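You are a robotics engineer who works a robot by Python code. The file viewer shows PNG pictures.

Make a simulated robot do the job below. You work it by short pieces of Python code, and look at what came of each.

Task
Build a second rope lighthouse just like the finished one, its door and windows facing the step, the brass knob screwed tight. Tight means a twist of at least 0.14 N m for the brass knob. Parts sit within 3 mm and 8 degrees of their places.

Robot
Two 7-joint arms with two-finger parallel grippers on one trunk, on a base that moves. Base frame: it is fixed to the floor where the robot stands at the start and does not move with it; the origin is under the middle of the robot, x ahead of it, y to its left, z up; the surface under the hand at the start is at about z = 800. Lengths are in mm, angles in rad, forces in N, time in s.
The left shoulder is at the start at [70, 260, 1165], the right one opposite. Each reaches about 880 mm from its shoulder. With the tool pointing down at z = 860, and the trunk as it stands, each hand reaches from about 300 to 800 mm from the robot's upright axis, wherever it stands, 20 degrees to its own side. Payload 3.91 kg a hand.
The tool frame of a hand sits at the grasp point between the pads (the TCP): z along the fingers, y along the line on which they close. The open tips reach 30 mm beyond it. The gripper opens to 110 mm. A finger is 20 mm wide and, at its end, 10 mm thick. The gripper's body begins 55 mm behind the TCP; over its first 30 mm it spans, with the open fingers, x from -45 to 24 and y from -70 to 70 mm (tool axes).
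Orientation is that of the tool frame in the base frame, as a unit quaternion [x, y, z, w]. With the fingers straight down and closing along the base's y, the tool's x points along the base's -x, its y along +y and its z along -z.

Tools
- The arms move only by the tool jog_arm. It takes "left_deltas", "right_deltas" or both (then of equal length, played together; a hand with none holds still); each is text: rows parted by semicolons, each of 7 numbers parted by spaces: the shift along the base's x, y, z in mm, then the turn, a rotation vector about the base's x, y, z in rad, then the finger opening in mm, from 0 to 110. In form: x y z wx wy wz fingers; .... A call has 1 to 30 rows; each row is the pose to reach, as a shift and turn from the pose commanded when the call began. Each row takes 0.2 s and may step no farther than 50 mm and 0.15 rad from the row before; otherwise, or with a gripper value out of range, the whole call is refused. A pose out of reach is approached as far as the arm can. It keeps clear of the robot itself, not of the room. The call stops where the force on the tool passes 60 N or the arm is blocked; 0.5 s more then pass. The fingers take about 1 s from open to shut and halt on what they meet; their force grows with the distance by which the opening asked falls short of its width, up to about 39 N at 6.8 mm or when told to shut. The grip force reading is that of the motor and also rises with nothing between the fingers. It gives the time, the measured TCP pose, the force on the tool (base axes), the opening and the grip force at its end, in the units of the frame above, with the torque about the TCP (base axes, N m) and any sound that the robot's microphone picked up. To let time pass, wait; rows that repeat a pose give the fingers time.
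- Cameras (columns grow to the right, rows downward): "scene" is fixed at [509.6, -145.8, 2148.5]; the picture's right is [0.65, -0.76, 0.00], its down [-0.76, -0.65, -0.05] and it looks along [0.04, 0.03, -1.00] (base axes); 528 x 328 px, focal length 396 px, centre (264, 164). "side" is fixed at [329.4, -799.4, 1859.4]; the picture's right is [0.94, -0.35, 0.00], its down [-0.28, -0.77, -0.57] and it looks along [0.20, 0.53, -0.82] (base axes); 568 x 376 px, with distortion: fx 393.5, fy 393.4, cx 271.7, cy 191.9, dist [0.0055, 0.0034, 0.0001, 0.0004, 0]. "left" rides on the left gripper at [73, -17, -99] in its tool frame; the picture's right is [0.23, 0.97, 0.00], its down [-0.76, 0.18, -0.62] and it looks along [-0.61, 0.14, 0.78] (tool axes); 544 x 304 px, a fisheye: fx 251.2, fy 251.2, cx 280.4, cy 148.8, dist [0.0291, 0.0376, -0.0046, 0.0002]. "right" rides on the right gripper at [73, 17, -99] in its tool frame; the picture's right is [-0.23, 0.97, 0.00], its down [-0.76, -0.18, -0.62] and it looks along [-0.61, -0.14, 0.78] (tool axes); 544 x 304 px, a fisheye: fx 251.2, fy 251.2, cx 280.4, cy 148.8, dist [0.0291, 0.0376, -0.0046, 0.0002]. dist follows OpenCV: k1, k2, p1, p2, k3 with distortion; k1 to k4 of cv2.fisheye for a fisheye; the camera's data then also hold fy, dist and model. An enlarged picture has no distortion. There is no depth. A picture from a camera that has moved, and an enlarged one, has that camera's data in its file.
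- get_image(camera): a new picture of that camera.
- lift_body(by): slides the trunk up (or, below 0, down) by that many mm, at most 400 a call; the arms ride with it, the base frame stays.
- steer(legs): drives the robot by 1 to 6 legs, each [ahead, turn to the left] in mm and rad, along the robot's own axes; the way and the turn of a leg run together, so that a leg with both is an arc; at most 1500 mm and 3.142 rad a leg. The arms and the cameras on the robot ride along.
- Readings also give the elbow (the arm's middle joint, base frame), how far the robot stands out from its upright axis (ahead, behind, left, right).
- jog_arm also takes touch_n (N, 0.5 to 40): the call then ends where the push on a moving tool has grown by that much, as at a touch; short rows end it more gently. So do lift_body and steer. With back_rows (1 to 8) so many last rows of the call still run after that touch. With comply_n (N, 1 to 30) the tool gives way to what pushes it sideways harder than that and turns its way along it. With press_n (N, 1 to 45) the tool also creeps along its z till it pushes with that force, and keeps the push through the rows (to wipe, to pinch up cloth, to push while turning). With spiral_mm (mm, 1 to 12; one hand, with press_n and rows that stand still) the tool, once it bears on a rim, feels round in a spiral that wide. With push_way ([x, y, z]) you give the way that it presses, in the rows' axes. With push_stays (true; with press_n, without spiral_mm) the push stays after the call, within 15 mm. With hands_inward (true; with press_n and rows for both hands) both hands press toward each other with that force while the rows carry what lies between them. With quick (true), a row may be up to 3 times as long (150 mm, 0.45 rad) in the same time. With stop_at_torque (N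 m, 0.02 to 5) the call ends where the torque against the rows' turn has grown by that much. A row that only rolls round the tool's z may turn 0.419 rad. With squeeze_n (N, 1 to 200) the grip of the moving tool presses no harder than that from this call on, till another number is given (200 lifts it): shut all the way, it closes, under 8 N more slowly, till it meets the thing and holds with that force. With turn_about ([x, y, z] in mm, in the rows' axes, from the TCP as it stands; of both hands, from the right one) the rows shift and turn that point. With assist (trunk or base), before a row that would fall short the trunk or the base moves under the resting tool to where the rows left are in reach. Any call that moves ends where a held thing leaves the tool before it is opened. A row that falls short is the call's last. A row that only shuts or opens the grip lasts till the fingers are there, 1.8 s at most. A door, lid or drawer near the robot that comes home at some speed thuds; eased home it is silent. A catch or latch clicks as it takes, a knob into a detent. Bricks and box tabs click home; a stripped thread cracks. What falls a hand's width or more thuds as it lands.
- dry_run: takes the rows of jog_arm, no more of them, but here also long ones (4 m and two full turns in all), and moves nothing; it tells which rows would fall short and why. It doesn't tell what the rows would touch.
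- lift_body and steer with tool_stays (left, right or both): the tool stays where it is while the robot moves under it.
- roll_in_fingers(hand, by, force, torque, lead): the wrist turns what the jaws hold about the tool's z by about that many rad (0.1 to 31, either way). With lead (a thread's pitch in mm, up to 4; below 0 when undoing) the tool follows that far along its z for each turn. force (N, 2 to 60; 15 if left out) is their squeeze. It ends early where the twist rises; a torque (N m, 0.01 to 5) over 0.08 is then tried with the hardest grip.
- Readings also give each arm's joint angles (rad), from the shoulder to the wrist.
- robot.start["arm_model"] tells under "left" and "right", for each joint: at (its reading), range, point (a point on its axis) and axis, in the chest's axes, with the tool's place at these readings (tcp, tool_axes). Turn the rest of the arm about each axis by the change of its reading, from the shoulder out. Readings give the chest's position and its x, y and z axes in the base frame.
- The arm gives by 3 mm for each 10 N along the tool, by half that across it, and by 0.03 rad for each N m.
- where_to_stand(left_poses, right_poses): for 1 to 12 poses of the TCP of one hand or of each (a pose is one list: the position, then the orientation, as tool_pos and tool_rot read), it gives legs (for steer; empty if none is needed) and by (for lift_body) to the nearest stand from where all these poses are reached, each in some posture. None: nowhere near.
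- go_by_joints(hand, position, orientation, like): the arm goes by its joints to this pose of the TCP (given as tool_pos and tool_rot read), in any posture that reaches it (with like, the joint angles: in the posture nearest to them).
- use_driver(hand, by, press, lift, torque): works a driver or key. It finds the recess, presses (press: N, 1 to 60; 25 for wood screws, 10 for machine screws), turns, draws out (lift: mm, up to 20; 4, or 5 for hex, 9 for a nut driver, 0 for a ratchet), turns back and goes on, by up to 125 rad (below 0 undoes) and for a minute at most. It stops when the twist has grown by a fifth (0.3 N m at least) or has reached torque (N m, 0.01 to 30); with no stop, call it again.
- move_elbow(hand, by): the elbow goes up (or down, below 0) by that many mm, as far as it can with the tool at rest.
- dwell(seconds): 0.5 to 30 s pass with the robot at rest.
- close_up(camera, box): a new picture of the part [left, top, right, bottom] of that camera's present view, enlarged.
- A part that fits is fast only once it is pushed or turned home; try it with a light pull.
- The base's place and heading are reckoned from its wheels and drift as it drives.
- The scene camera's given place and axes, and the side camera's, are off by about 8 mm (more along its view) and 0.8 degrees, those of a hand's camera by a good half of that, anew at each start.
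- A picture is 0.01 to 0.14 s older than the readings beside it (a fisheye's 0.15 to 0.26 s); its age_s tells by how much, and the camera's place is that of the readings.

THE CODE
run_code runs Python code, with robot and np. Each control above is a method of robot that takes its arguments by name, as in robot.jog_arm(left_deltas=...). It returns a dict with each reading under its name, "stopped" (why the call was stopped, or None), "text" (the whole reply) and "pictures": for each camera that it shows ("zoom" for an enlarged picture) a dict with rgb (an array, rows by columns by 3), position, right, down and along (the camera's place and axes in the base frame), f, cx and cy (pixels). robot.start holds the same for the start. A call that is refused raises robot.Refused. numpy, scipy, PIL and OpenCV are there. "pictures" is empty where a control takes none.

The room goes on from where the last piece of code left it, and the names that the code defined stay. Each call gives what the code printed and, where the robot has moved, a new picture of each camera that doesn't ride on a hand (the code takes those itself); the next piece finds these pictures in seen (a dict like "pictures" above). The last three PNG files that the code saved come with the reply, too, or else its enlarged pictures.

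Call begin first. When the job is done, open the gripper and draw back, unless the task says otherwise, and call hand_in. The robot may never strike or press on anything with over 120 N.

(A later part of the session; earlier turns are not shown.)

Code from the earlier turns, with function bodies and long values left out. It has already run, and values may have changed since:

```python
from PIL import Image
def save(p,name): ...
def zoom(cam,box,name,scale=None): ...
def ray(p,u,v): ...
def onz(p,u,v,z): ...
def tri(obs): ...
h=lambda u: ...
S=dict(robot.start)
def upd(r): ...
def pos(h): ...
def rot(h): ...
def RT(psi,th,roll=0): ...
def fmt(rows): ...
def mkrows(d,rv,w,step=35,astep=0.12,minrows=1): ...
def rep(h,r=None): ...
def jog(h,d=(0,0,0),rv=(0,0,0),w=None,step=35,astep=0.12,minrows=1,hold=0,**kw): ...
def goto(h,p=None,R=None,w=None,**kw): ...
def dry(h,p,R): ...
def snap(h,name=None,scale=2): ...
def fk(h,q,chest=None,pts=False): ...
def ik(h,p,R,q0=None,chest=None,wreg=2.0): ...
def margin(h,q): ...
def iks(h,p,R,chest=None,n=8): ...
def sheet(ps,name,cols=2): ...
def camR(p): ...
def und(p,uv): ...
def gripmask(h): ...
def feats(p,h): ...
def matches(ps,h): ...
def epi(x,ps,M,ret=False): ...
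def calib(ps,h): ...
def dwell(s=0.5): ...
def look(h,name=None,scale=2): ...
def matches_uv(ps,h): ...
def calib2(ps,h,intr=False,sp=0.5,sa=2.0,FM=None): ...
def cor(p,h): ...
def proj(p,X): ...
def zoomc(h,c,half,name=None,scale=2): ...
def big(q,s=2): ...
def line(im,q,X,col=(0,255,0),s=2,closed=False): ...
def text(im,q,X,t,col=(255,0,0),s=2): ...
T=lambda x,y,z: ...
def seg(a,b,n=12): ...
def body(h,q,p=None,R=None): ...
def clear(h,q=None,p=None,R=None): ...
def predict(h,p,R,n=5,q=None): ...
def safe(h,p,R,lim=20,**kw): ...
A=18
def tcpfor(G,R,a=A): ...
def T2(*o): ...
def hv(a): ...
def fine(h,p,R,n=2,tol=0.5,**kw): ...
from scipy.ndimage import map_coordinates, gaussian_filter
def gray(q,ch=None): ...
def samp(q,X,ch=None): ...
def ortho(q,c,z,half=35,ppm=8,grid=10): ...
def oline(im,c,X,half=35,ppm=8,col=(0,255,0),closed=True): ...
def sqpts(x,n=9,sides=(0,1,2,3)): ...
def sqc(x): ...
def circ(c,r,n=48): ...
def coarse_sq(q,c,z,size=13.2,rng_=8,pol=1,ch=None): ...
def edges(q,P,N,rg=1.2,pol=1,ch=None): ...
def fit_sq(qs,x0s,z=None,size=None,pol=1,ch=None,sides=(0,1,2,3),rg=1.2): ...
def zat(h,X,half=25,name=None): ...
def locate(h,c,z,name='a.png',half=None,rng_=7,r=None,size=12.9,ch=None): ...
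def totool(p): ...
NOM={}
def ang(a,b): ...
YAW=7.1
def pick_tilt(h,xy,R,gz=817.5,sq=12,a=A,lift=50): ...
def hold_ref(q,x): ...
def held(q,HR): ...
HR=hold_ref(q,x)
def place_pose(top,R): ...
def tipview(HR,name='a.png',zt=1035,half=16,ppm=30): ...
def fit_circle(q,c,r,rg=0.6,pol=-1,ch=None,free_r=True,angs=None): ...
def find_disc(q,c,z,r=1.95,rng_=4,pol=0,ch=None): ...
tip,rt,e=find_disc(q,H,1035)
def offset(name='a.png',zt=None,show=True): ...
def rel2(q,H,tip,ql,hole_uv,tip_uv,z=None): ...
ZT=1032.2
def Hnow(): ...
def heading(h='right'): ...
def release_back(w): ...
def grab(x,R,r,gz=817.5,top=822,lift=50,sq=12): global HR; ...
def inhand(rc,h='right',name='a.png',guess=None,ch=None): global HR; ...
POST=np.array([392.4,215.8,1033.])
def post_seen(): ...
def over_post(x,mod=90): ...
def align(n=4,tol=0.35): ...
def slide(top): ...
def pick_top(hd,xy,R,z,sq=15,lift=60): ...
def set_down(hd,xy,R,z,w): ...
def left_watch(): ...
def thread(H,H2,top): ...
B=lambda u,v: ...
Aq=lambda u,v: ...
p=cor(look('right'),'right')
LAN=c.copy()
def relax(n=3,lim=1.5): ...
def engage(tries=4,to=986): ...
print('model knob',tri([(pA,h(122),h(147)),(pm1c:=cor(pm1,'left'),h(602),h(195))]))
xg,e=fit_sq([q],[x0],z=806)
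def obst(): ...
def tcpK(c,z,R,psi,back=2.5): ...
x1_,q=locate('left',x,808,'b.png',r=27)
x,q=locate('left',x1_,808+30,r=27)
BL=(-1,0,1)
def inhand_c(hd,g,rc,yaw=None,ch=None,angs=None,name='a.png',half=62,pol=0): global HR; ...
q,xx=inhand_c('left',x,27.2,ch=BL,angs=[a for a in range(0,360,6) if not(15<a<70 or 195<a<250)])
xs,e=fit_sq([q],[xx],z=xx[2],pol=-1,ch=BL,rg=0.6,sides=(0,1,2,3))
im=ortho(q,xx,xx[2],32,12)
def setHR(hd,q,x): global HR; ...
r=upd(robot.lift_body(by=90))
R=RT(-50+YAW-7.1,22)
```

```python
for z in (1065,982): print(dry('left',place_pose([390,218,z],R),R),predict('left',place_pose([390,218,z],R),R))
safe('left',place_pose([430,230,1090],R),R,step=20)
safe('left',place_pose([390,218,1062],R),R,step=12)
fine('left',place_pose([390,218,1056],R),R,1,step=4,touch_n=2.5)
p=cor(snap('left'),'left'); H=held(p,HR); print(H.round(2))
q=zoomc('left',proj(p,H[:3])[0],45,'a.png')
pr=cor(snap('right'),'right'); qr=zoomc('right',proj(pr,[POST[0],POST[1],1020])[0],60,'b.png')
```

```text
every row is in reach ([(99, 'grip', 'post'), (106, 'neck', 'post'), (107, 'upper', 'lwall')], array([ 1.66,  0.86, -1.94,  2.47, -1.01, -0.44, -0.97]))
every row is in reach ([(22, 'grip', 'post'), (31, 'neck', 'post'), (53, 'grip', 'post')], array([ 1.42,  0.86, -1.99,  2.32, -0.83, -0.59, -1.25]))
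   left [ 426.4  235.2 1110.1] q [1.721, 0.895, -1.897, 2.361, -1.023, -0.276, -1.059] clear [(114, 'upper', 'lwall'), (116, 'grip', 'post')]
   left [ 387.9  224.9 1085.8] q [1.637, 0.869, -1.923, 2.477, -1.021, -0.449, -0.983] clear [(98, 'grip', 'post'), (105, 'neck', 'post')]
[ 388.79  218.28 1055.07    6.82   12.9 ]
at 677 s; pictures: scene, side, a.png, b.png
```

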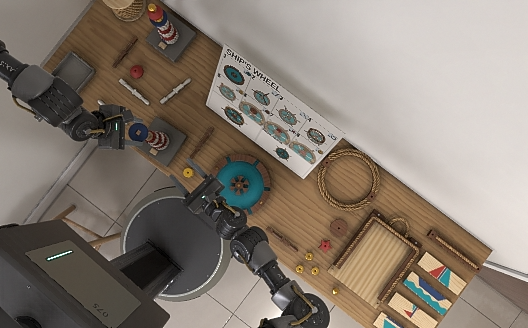

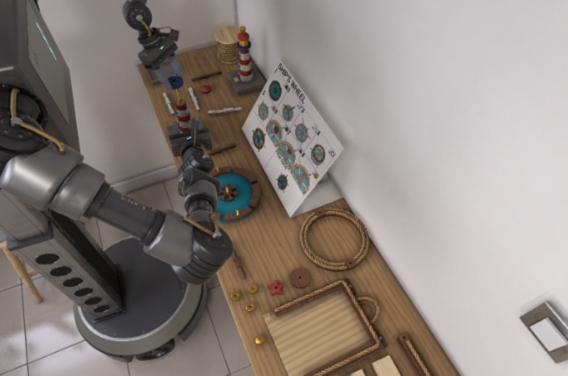

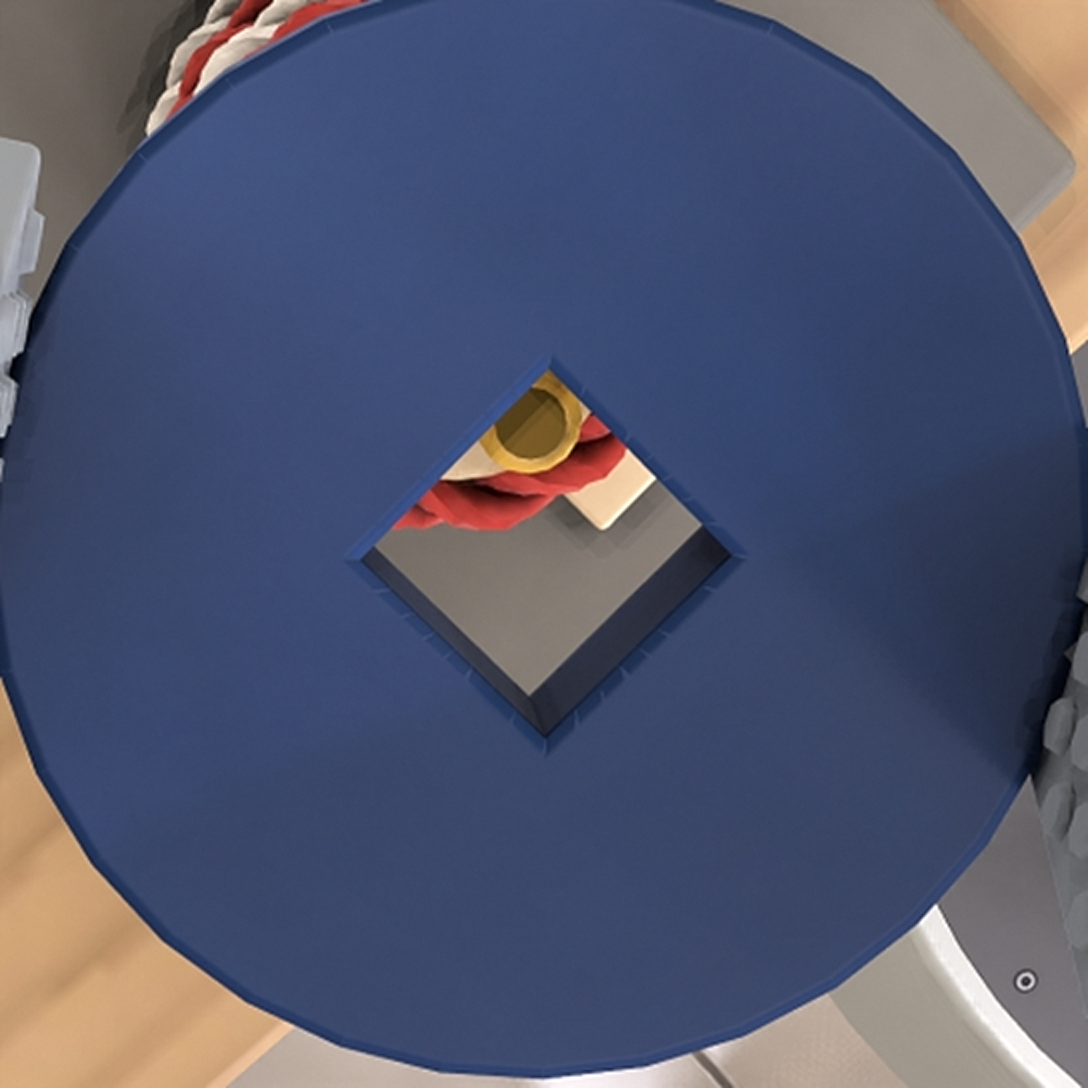

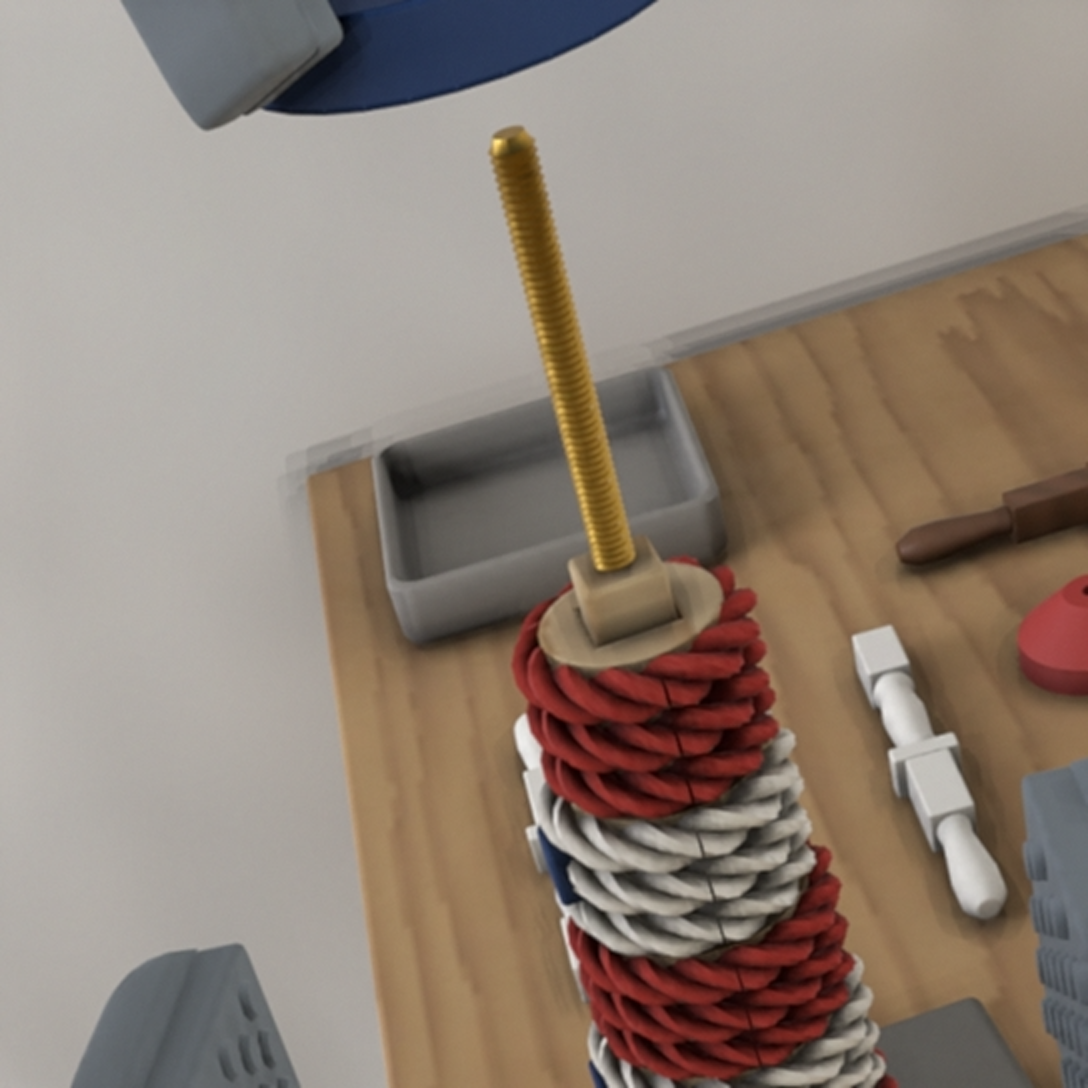

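```python
def offsetH(hd,zt,name='a.png',rng_=4,half=42):
    dwell(); p=cor(snap(hd),hd); H=held(p,HR)
    q=zoomc(hd,proj(p,[H[0],H[1],(H[2]+zt)/2])[0],half); H=held(q,HR)
    tip,rt,e=find_disc(q,H,zt,r=2.0,rng_=rng_)
    a=ortho(q,H,H[2],16,18,5); oline(a,H,sqc(H),16,18)
    b=ortho(q,H,zt,16,18,5); oline(b,H,circ(tip,rt),16,18); oline(b,H,circ(H,0.2),16,18,(255,0,0))
    Image.fromarray(np.hstack([a,b])).save(name)
    d=tip[:2]-H[:2]; print('H',H.round(2),'tip',tip[:2].round(2),'r %.2f e %.3f'%(rt,e),'off',d.round(2),'F',S[hd+'_force'])
    return d,H,q,tip
d,H,q,tip=offsetH('left',1034.5)
assert np.linalg.norm(d)<3.5
jog('left',d=(d[0],d[1],0),hold=1)
r=jog('left',d=(0,0,994-H[2]),step=3,touch_n=2.5)
d,H,q,tip=offsetH('left',1034.5)
pr=cor(snap('right'),'right'); qr=zoomc('right',proj(pr,[POST[0],POST[1],995])[0],50,'b.png')
```

```text
H [ 388.79  218.28 1055.07    6.83   12.9 ] tip [390.93 215.31] r 1.95 e 0.041 off [ 2.14 -2.97] F [0.1, -0.2, 0.1]
Traceback (most recent call last):
  File "code97", line 12, in <module>
    assert np.linalg.norm(d)<3.5
           ^^^^^^^^^^^^^^^^^^^^^
AssertionError
at 678 s; pictures: scene, side, a.png
```

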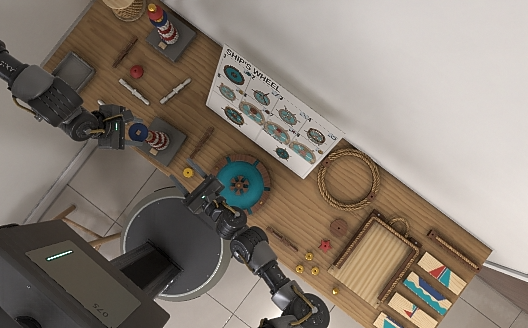

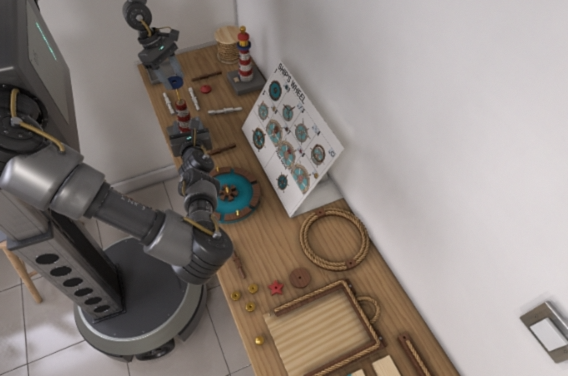

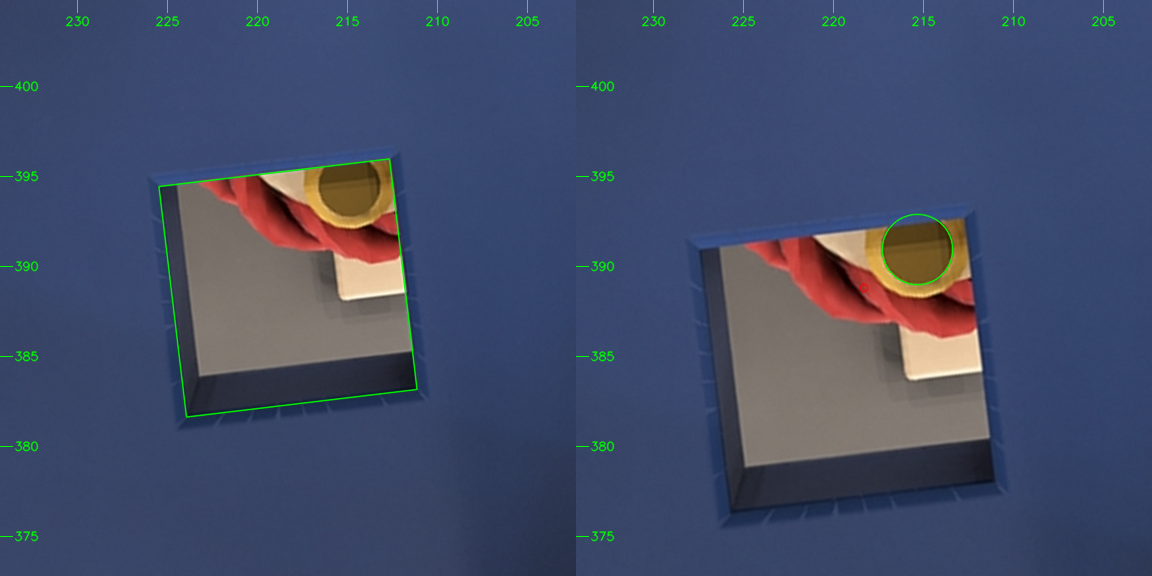

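```python
jog('left',d=(d[0],d[1],0),hold=1)
d,H,q,tip=offsetH('left',1034.5)
assert np.linalg.norm(d)<2
r=jog('left',d=(d[0]*.7,d[1]*.7,994-H[2]),step=3,touch_n=2.5)
d,H,q,tip=offsetH('left',1034.5)
pr=cor(snap('right'),'right'); qr=zoomc('right',proj(pr,[POST[0],POST[1],995])[0],50,'b.png')
```

```text
H [ 390.67  214.61 1054.56    6.72   12.9 ] tip [390.   214.41] r 1.98 e 0.003 off [-0.67 -0.21] F [0.3, 0.1, -0.3]
H [390.44 213.64 994.78   6.74  12.9 ] tip [390.76 214.1 ] r 1.98 e 0.005 off [0.32 0.46] F [0.3, -0.4, 0.1]
at 684 s; pictures: scene, side, a.png, b.png
```

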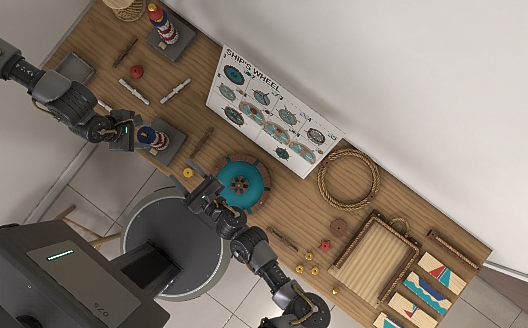

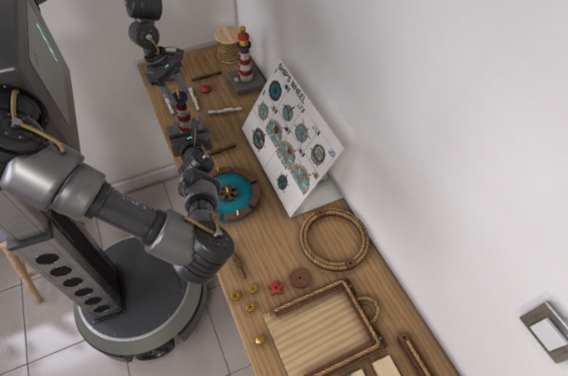

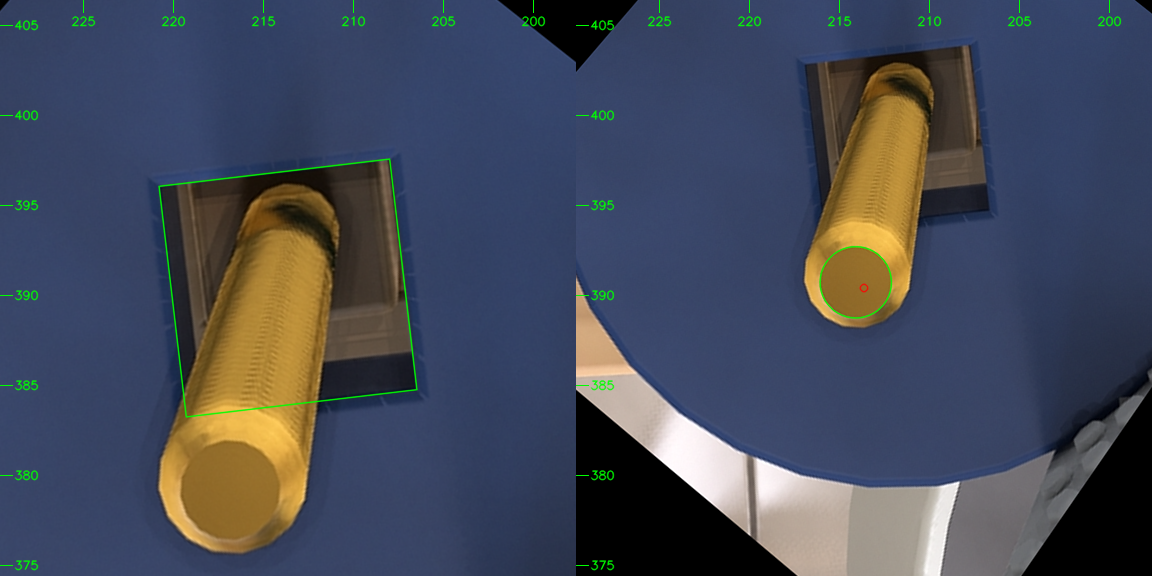

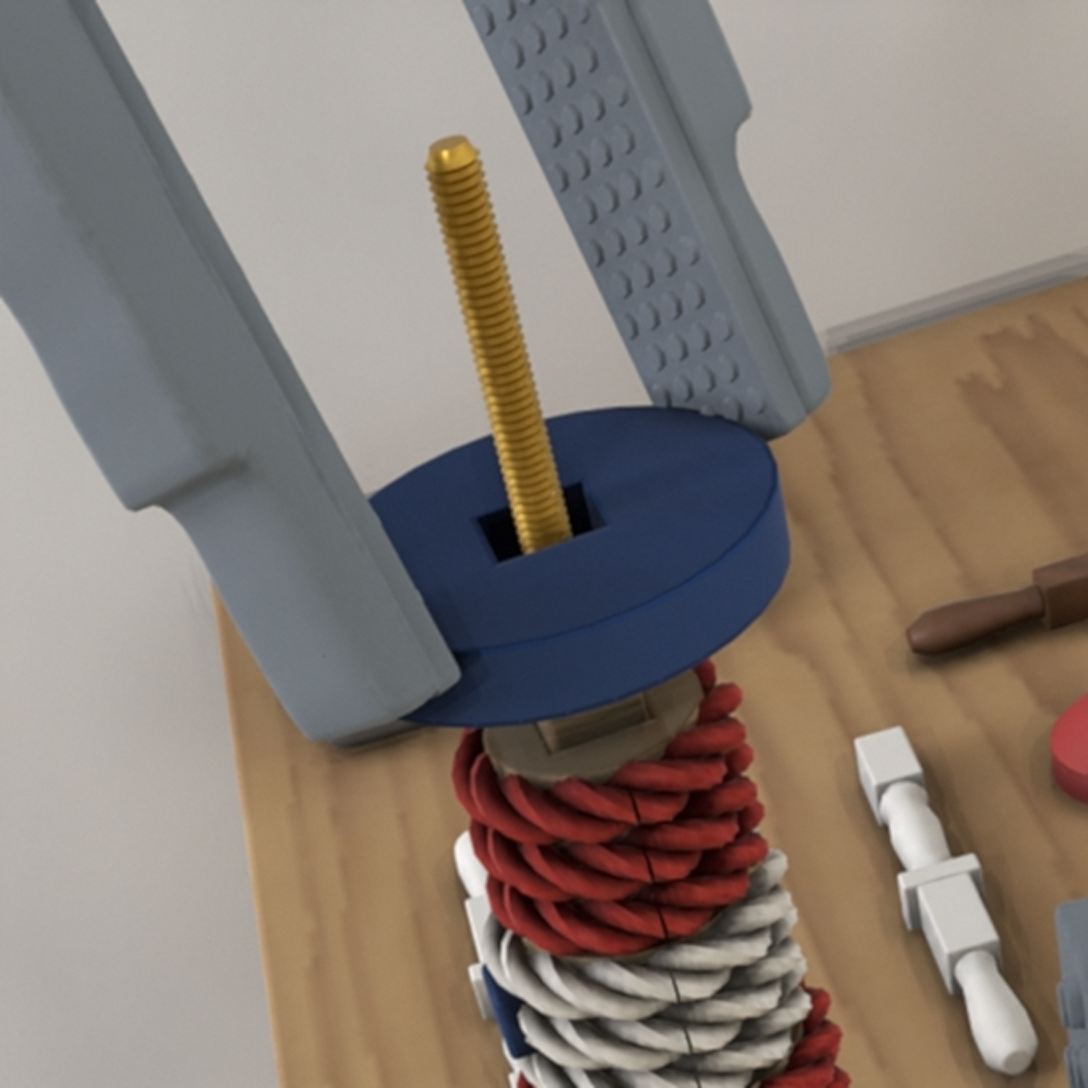

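```python
r=jog('left',d=(0.25,0.35,-19),step=0.8,touch_n=3); dwell(); rep('left')
p=cor(snap('left'),'left'); H=held(p,HR); print(H.round(2))
q=zoomc('left',proj(p,H[:3])[0],45,'a.png')
pr=cor(snap('right'),'right'); qr=zoomc('right',proj(pr,[POST[0],POST[1],985])[0],45,'b.png')
```

```text
STOPPED: stopped in row 22 (left hand): the force on the tool changed by as much as was asked; the commanded pose now lies on the row's line, as far along as the tool got
left pos [ 387.8  220.8 1002.9] F [-1.3, 0.3, 1.7] T [-0.02, 0.0, 0.02] w 52.4 g 15.5 q [1.393, 0.857, -1.944, 2.318, -0.867, -0.595, -1.23] elb [331.0, 526.9, 1319.8] stop: None
[389.06 214.43 980.77   6.68  12.9 ]
at 689 s; pictures: scene, side, a.png, b.png
```

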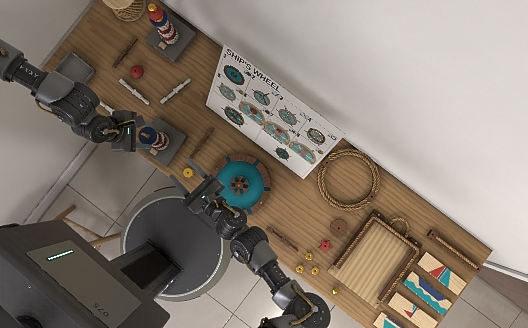

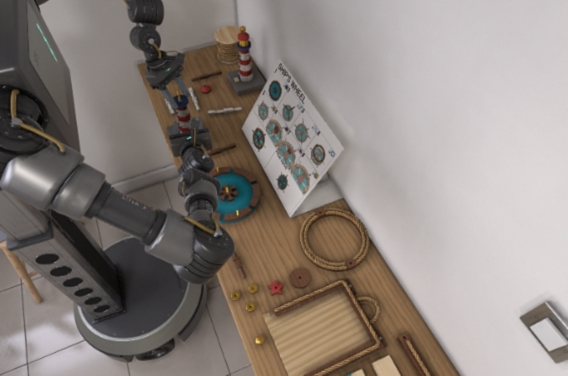

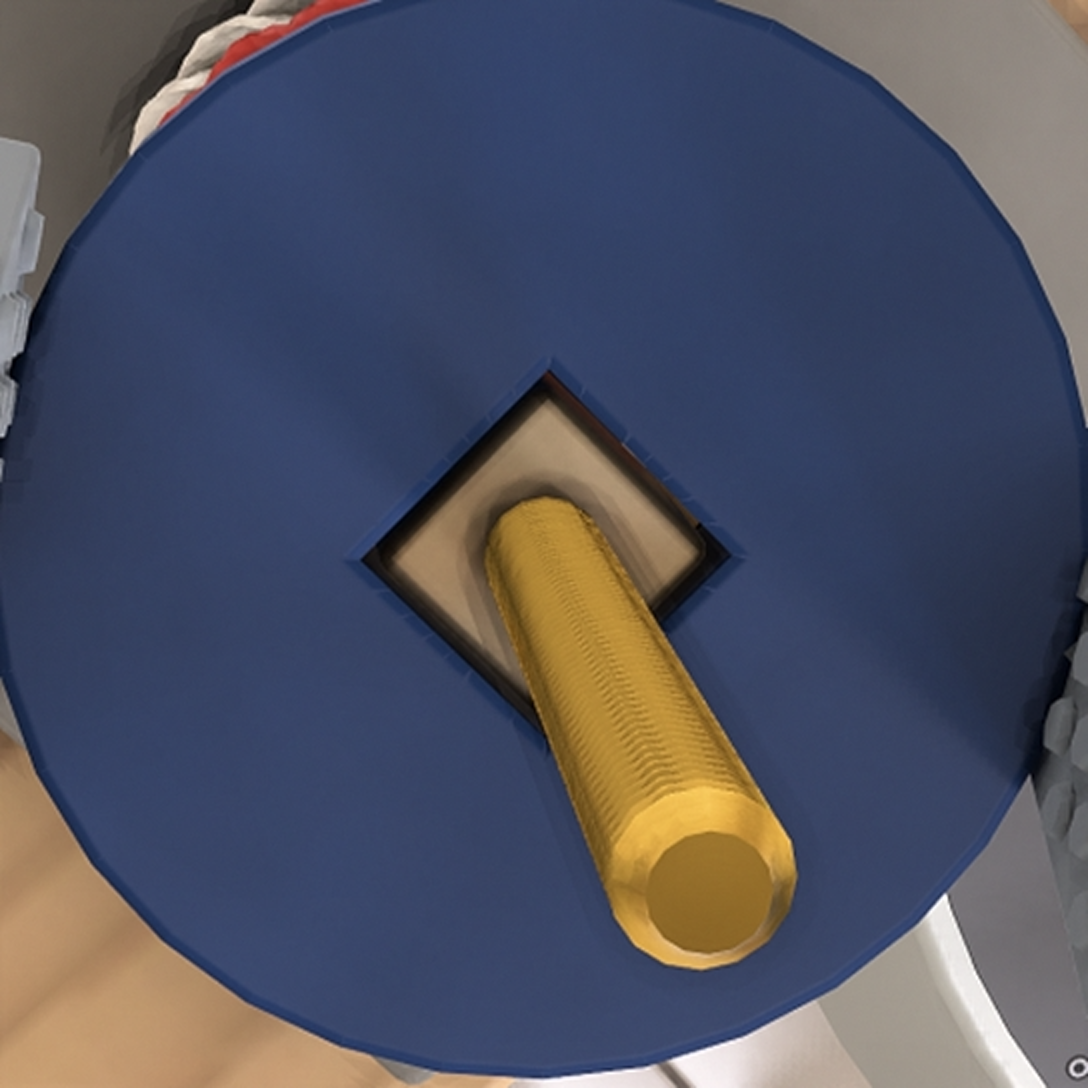

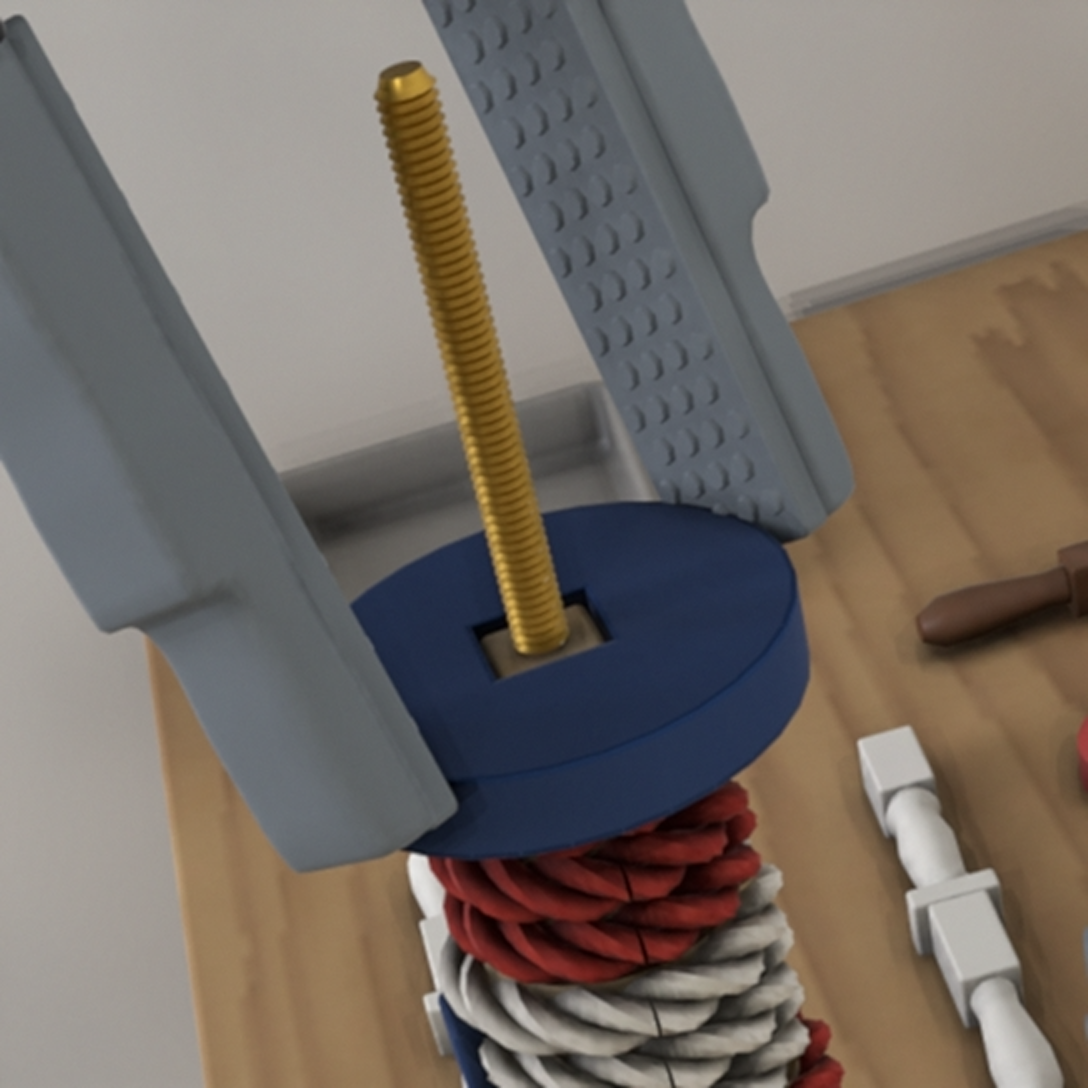

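```python
jog('left',w=74); dwell(); rep('left')
jog('left',d=(0,0,15),step=5,touch_n=3)
safe('left',pos('left')+[10,12,70],rot('left'),step=15,lim=10)
safe('left',[470,350,1130],RT(-75,40),w=110)
safe('left',[460,380,1150],RT(-95,65))
safe('right',[400,0,1090],RT(60,55),w=50)
r=upd(robot.lift_body(by=-90))
safe('left',[440,385,1040],RT(-100,80))
R=RT(40,50)
safe('right',tcpfor([LAN[0],LAN[1],940],R),R)
safe('right',tcpfor([LAN[0],LAN[1],880],R),R)
p=cor(look('right'),'right'); q=zoomc('right',proj(p,[LAN[0],LAN[1],830])[0],45)
c,r_,e=find_disc(q,LAN,830,r=3.4,rng_=6,pol=1); c2,r2,e2=fit_circle(q,c,15,1.0,-1); print(c,r_,c2,r2)
def bars(q,c,r=15.1):
    a=np.arange(0,360,0.5); I=samp(q,np.array([c+r*hv(t) for t in a]),(1,0,-1))
    s=I.reshape(6,-1).mean(0); return a[:120][gaussian_filter(s,4,mode='wrap').argmin()]
print('bars',bars(q,c2))
im=ortho(q,c2,830,25,14); oline(im,c2,circ(c2,r2),25,14); Image.fromarray(im).save('a.png')
im=ortho(pm1c,(680.3,427.6),990,45,9); Image.fromarray(im).save('b.png')
```

```text
left pos [ 388.   220.8 1002.8] F [0.0, -0.2, -0.3] T [-0.02, 0.02, -0.01] w 74.3 g 0.1 q [1.391, 0.857, -1.944, 2.316, -0.867, -0.593, -1.23] elb [331.0, 526.9, 1319.8] stop: None
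   left [ 398.7  233.7 1089.9] q [1.635, 0.901, -1.881, 2.44, -1.042, -0.387, -1.025] clear [(100, 'grip', 'post'), (108, 'neck', 'post')]
SHORT 4.0 0.002 time: 694.5
left_tool_pos: [466.6, 349.4, 1128.0]
left_tool_rot: [0.745, -0.572, 0.271, 0.209]
left_force: [-0.5, -0.1, -0.7]
left_wrist_torque: [0.02, 0.01, 0.0]
left_width: 109.8
left_grasp_force: 0.0
left_joint angles: [1.597, 1.283, -1.791, 1.946, -0.81, 0.347, -2.135]
left_elbow: [204.6, 611.3,
   left [ 466.6  349.4 1128. ] q [1.597, 1.283, -1.791, 1.946, -0.81, 0.347, -2.135] clear [(35, 'upper', 'lwall'), (45, 'fore', 'lwall')]
   left [ 461.8  380.  1150.6] q [1.529, 1.23, -1.841, 1.56, -0.782, 1.063, -2.611] clear [(43, 'upper', 'lwall'), (53, 'fore', 'lwall')]
   right [ 4.0060e+02 -8.0000e-01  1.0899e+03] q [1.15, 0.562, -1.733, 2.318, -0.311, -0.862, -1.695] clear [(236, 'grip', 'post'), (255, 'grip', 'tower')]
   left [ 439.3  384.2 1040.7] q [1.375, 1.183, -1.878, 1.424, -0.653, 1.377, -2.71] clear [(51, 'upper', 'lwall'), (61, 'fore', 'lwall')]
   right [359.2  68.1 951.3] q [0.555, 0.131, -1.18, 2.203, -1.169, -1.484, -1.299] clear [(116, 'upper', 'table'), (126, 'fore', 'table')]
SHORT 3.1 0.005 time: 703.8
left_tool_pos: [440.3, 386.1, 1041.0]
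left_tool_rot: [-0.493, 0.586, -0.414, -0.493]
left_force: [-0.2, -0.2, 0.0]
left_wrist_torque: [-0.01, 0.05, -0.01]
left_width: 109.8
left_grasp_force: 0.0
left_joint angles: [1.379, 1.182, -1.881, 1.422, -0.654, 1.379, -2.712]
left_elbow: [233.8, 6
   right [363.6  66.2 892.3] q [1.41, -0.216, -2.347, 2.061, -0.707, -1.333, -0.288] clear [(99, 'grip', 'table'), (118, 'neck', 'table')]
[372.25085607  75.95021938 830.        ] 3.4649127753076754 [372.22814982  75.94929249 830.        ] 14.99404805150871
bars 9.0
at 704 s; pictures: scene, side, a.png, b.png
```

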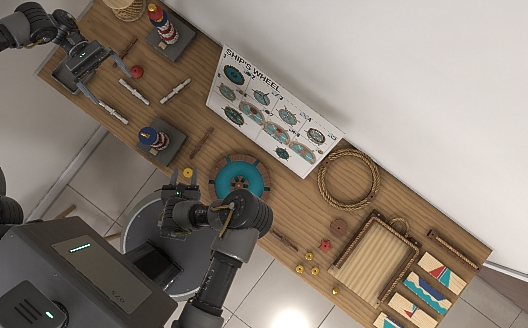

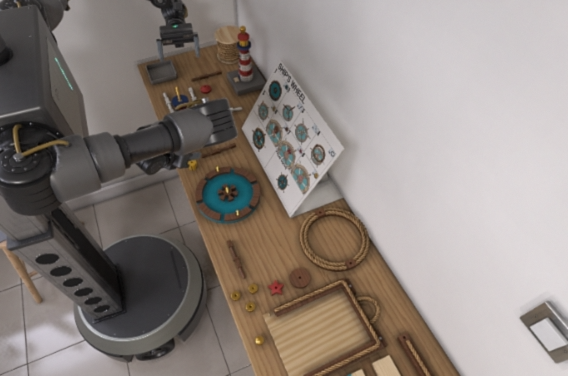

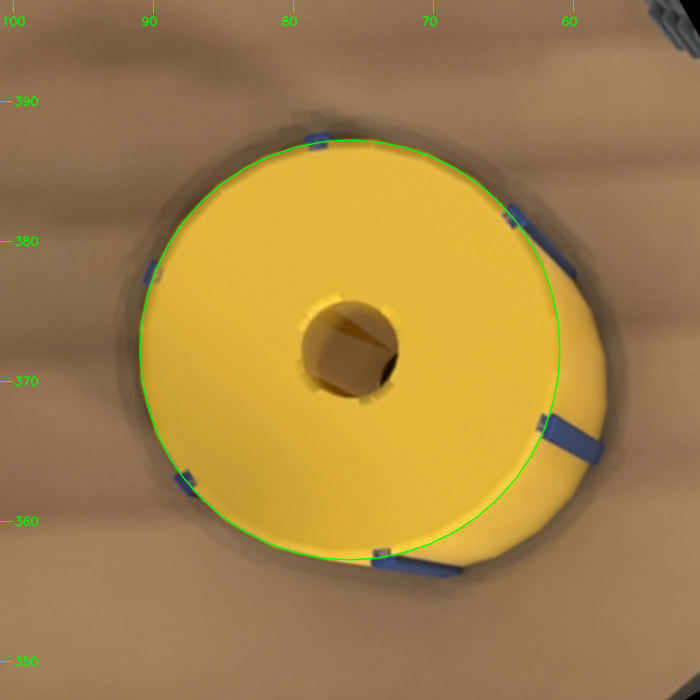

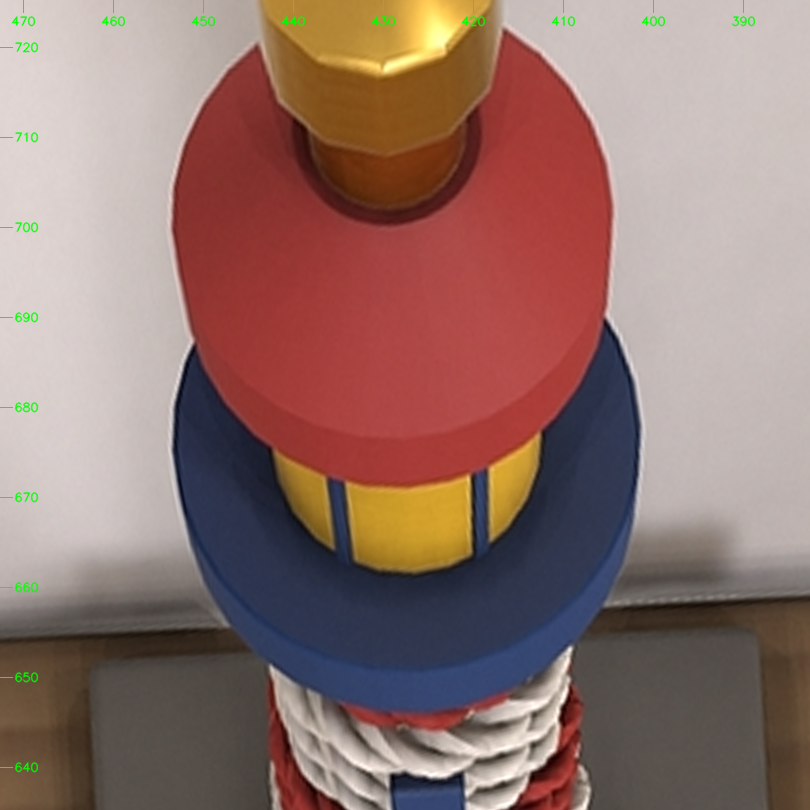

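```python
R=RT(54,50)
safe('right',tcpfor([c2[0],c2[1],875],R),R)
z0=pick_tilt('right',c2[:2]-1.0*R.apply([0,1,0])[:2],R,gz=822,lift=50,sq=14)
G=tcpfor(pos('right'),R,-A)+1.0*R.apply([0,1,0]); zt=830+pos('right')[2]-z0
p=cor(look('right'),'right'); q=zoomc('right',proj(p,[G[0],G[1],zt])[0],45)
c,r_,e=find_disc(q,G,zt,r=3.45,rng_=5,pol=1); print(c,r_,e)
angs=[a for a in range(0,360,5) if abs((a-9+30)%60-30)>8 and not(230<a<345) and not (130<a<160)]
c2,r2,e2=fit_circle(q,c,15,0.7,0,angs=angs); print(c2,r2,e2); b=bars(q,c2,r2+0.1); print('bars',b)
im=ortho(q,c2,zt,25,14); oline(im,c2,circ(c2,r2),25,14); oline(im,c2,circ(c,r_),25,14); Image.fromarray(im).save('a.png')
o=q['position']; X=o+(c-o)*15/r2; x=np.r_[X,b,6.9]; print(x); setHR('right',q,x); rep('right')
```

```text
right [363.2  66.4 886.3] q [0.93, 0.307, -1.948, 2.059, 0.147, -1.03, -2.016] clear [(91, 'grip', 'table'), (110, 'neck', 'table')]
right pos [362.7  64.6 833.7] F [-0.6, 0.0, 0.0] T [-0.02, 0.03, -0.02] w 49.8 g 0.1 q [0.85, 0.293, -2.014, 1.916, 0.307, -0.916, -2.147] elb [341.3, -340.0, 1042.0] stop: None
right pos [362.4  64.6 833.3] F [0.1, 0.9, 1.4] T [-0.02, 0.01, 0.01] w 29.5 g 11.4 q [0.85, 0.291, -2.014, 1.916, 0.305, -0.918, -2.147] elb [337.0, -340.1, 1042.9] stop: None
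[371.20418591  76.90145239 879.4       ] 3.4604897504570022 0.002839771516680134
[371.1860082   76.86306091 879.4       ] 15.036960367802632 0.047865423126943085
bars 9.0
[371.16700896  76.78838995 879.6952005    9.           6.9       ]
t [ 5.48  1.42 14.02]
right pos [361.4  65.1 882.7] F [-0.6, -0.5, -0.9] T [0.03, -0.02, -0.02] w 29.5 g 11.6 q [0.915, 0.307, -1.944, 2.058, 0.161, -1.037, -2.044] elb [354.2, -346.9, 1061.6] stop: None
at 717 s; pictures: scene, side, a.png
```

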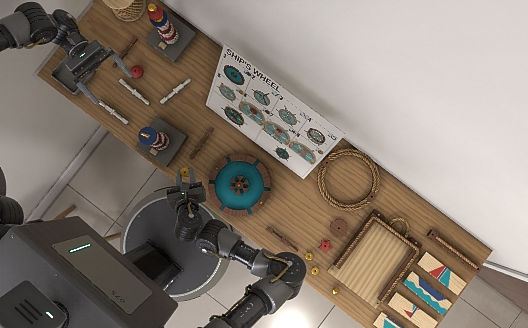

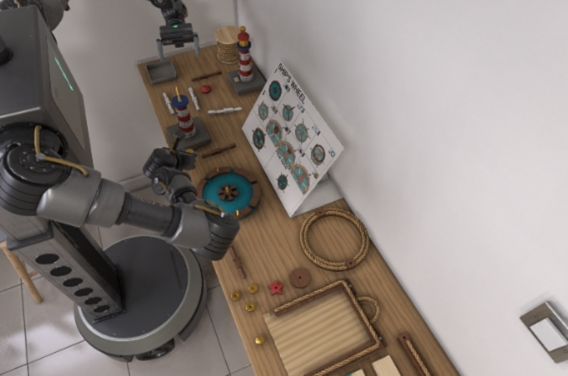

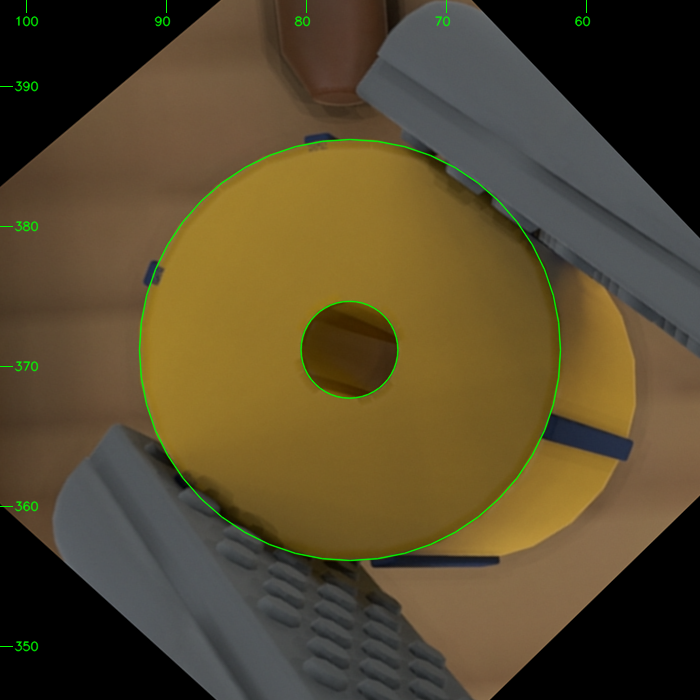

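```python
R=RT(heading()+28.1,50)
safe('right',place_pose([375,90,940],RT(70,50)),RT(70,50),step=20)
safe('right',place_pose([385,120,1090],R),R,step=20)
safe('right',place_pose([POST[0]-4,POST[1]-28,1076],R),R,step=15)
ZG=978.6
def rim(q,c,angs,name=None):
    c,r,e=fit_circle(q,[c[0],c[1],ZG],27.2,3,-1,BL,angs=angs); c,r,e=fit_circle(q,c,r,0.6,-1,BL,angs=angs)
    if name:
        im=ortho(q,c,ZG,36,11); oline(im,c,circ(c,r),36,11); Image.fromarray(im).save(name)
    return c,r,e
p=cor(look('right'),'right'); q=zoomc('right',proj(p,[POST[0],POST[1],1005])[0],50,'b.png')
tip,rt,e=find_disc(q,POST,ZT,r=2.0); print('tip',tip,rt,e)
print(rim(q,POST,np.arange(-20,200,4),'a.png'))
```

```text
right [367.   76.9 944.9] q [1.162, 0.307, -1.866, 2.128, -0.316, -0.794, -1.693] clear [(141, 'grip', 'tower'), (150, 'grip', 'table')]
   right [ 383.2  106.5 1095.1] q [1.618, 0.22, -1.719, 2.187, -0.621, -0.424, -1.243] clear [(169, 'grip', 'post'), (177, 'neck', 'post')]
   right [ 385.1  174.5 1081.1] q [1.573, 0.042, -1.714, 2.002, -0.621, -0.426, -1.265] clear [(108, 'grip', 'post'), (115, 'neck', 'post')]
tip [ 396.39000348  219.59432838 1032.2       ] 1.970914107310453 0.10083225411091346
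(array([392.32144414, 217.70699608, 978.6       ]), np.float64(25.64406862491521), 0.35004004184505355)
at 722 s; pictures: scene, side, b.png, a.png
```

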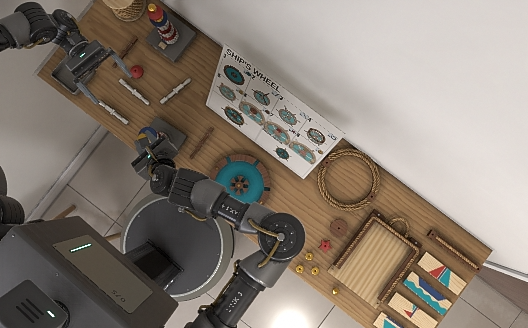

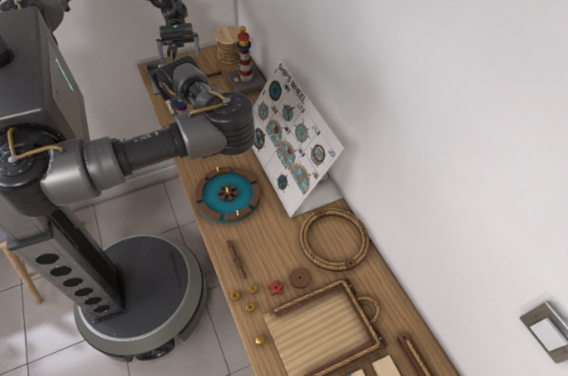

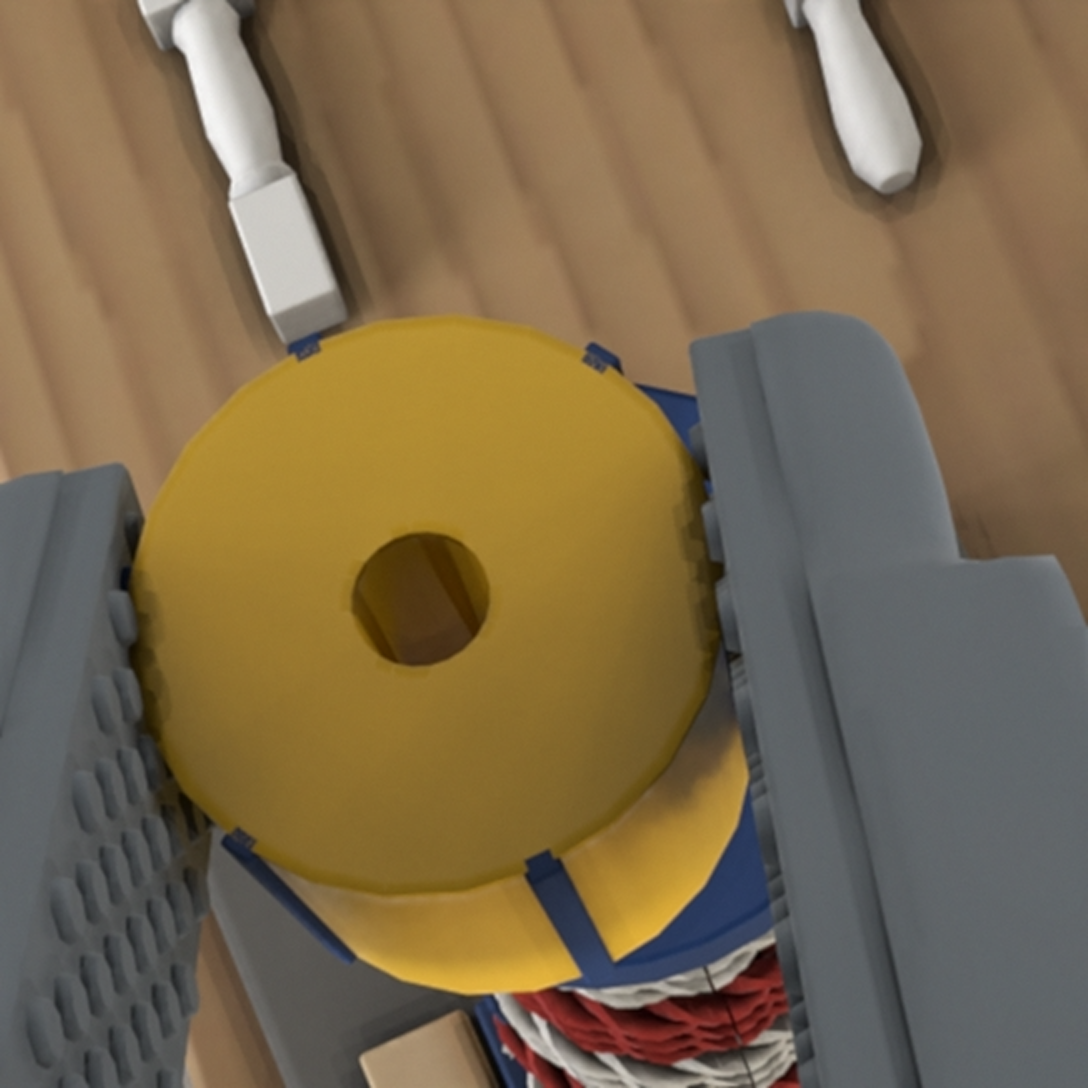

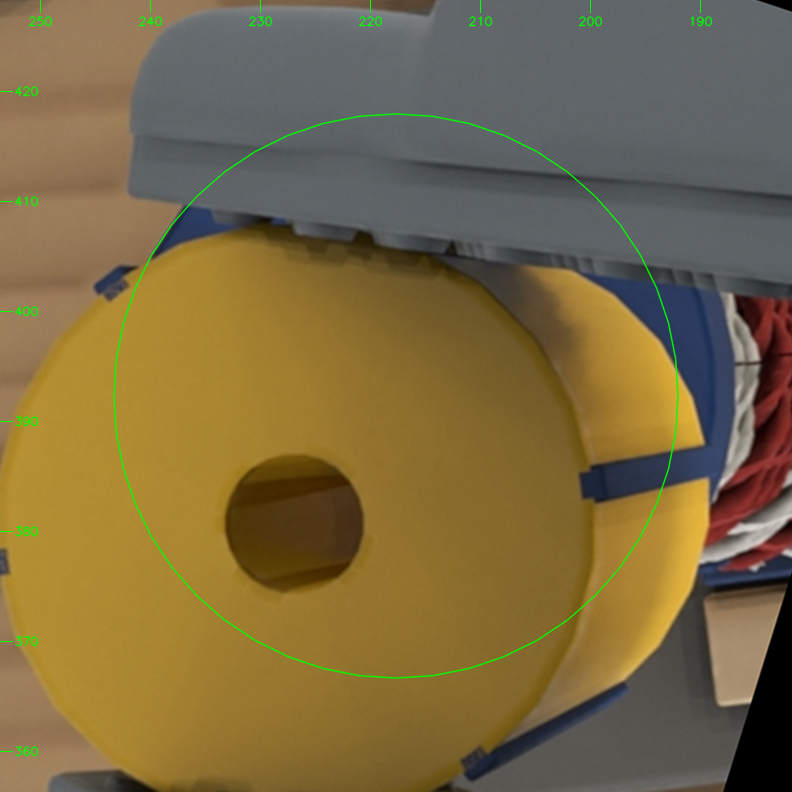

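```python
print(pos('right'),pos('left'),heading('right'),HR, POST, ZT)
```

```text
[ 385.2  174.5 1081.1] [ 440.   386.1 1040.3] 82.63391531853874 {'c': array([ -0.85906142, -19.87594423, 127.63369306]), 'e': array([ 0.58851267, -0.80685828,  0.05130838]), 'up': array([-0.16795303, -0.18408724, -0.96845427]), 'size': np.float64(6.9), 't': array([ 5.48143556,  1.41829533, 14.02006891])} [ 392.4  215.8 1033. ] 1032.2
at 722 s; pictures: none, as the robot has not moved
```

```python
pr=cor(snap('right','a.png'),'right'); pl=cor(snap('left','b.png'),'left'); print(Hnow())
```

```text
[ 388.3338679   187.97352441 1077.49629789   37.54590806    6.9       ]
at 722 s; pictures: a.png, b.png
```

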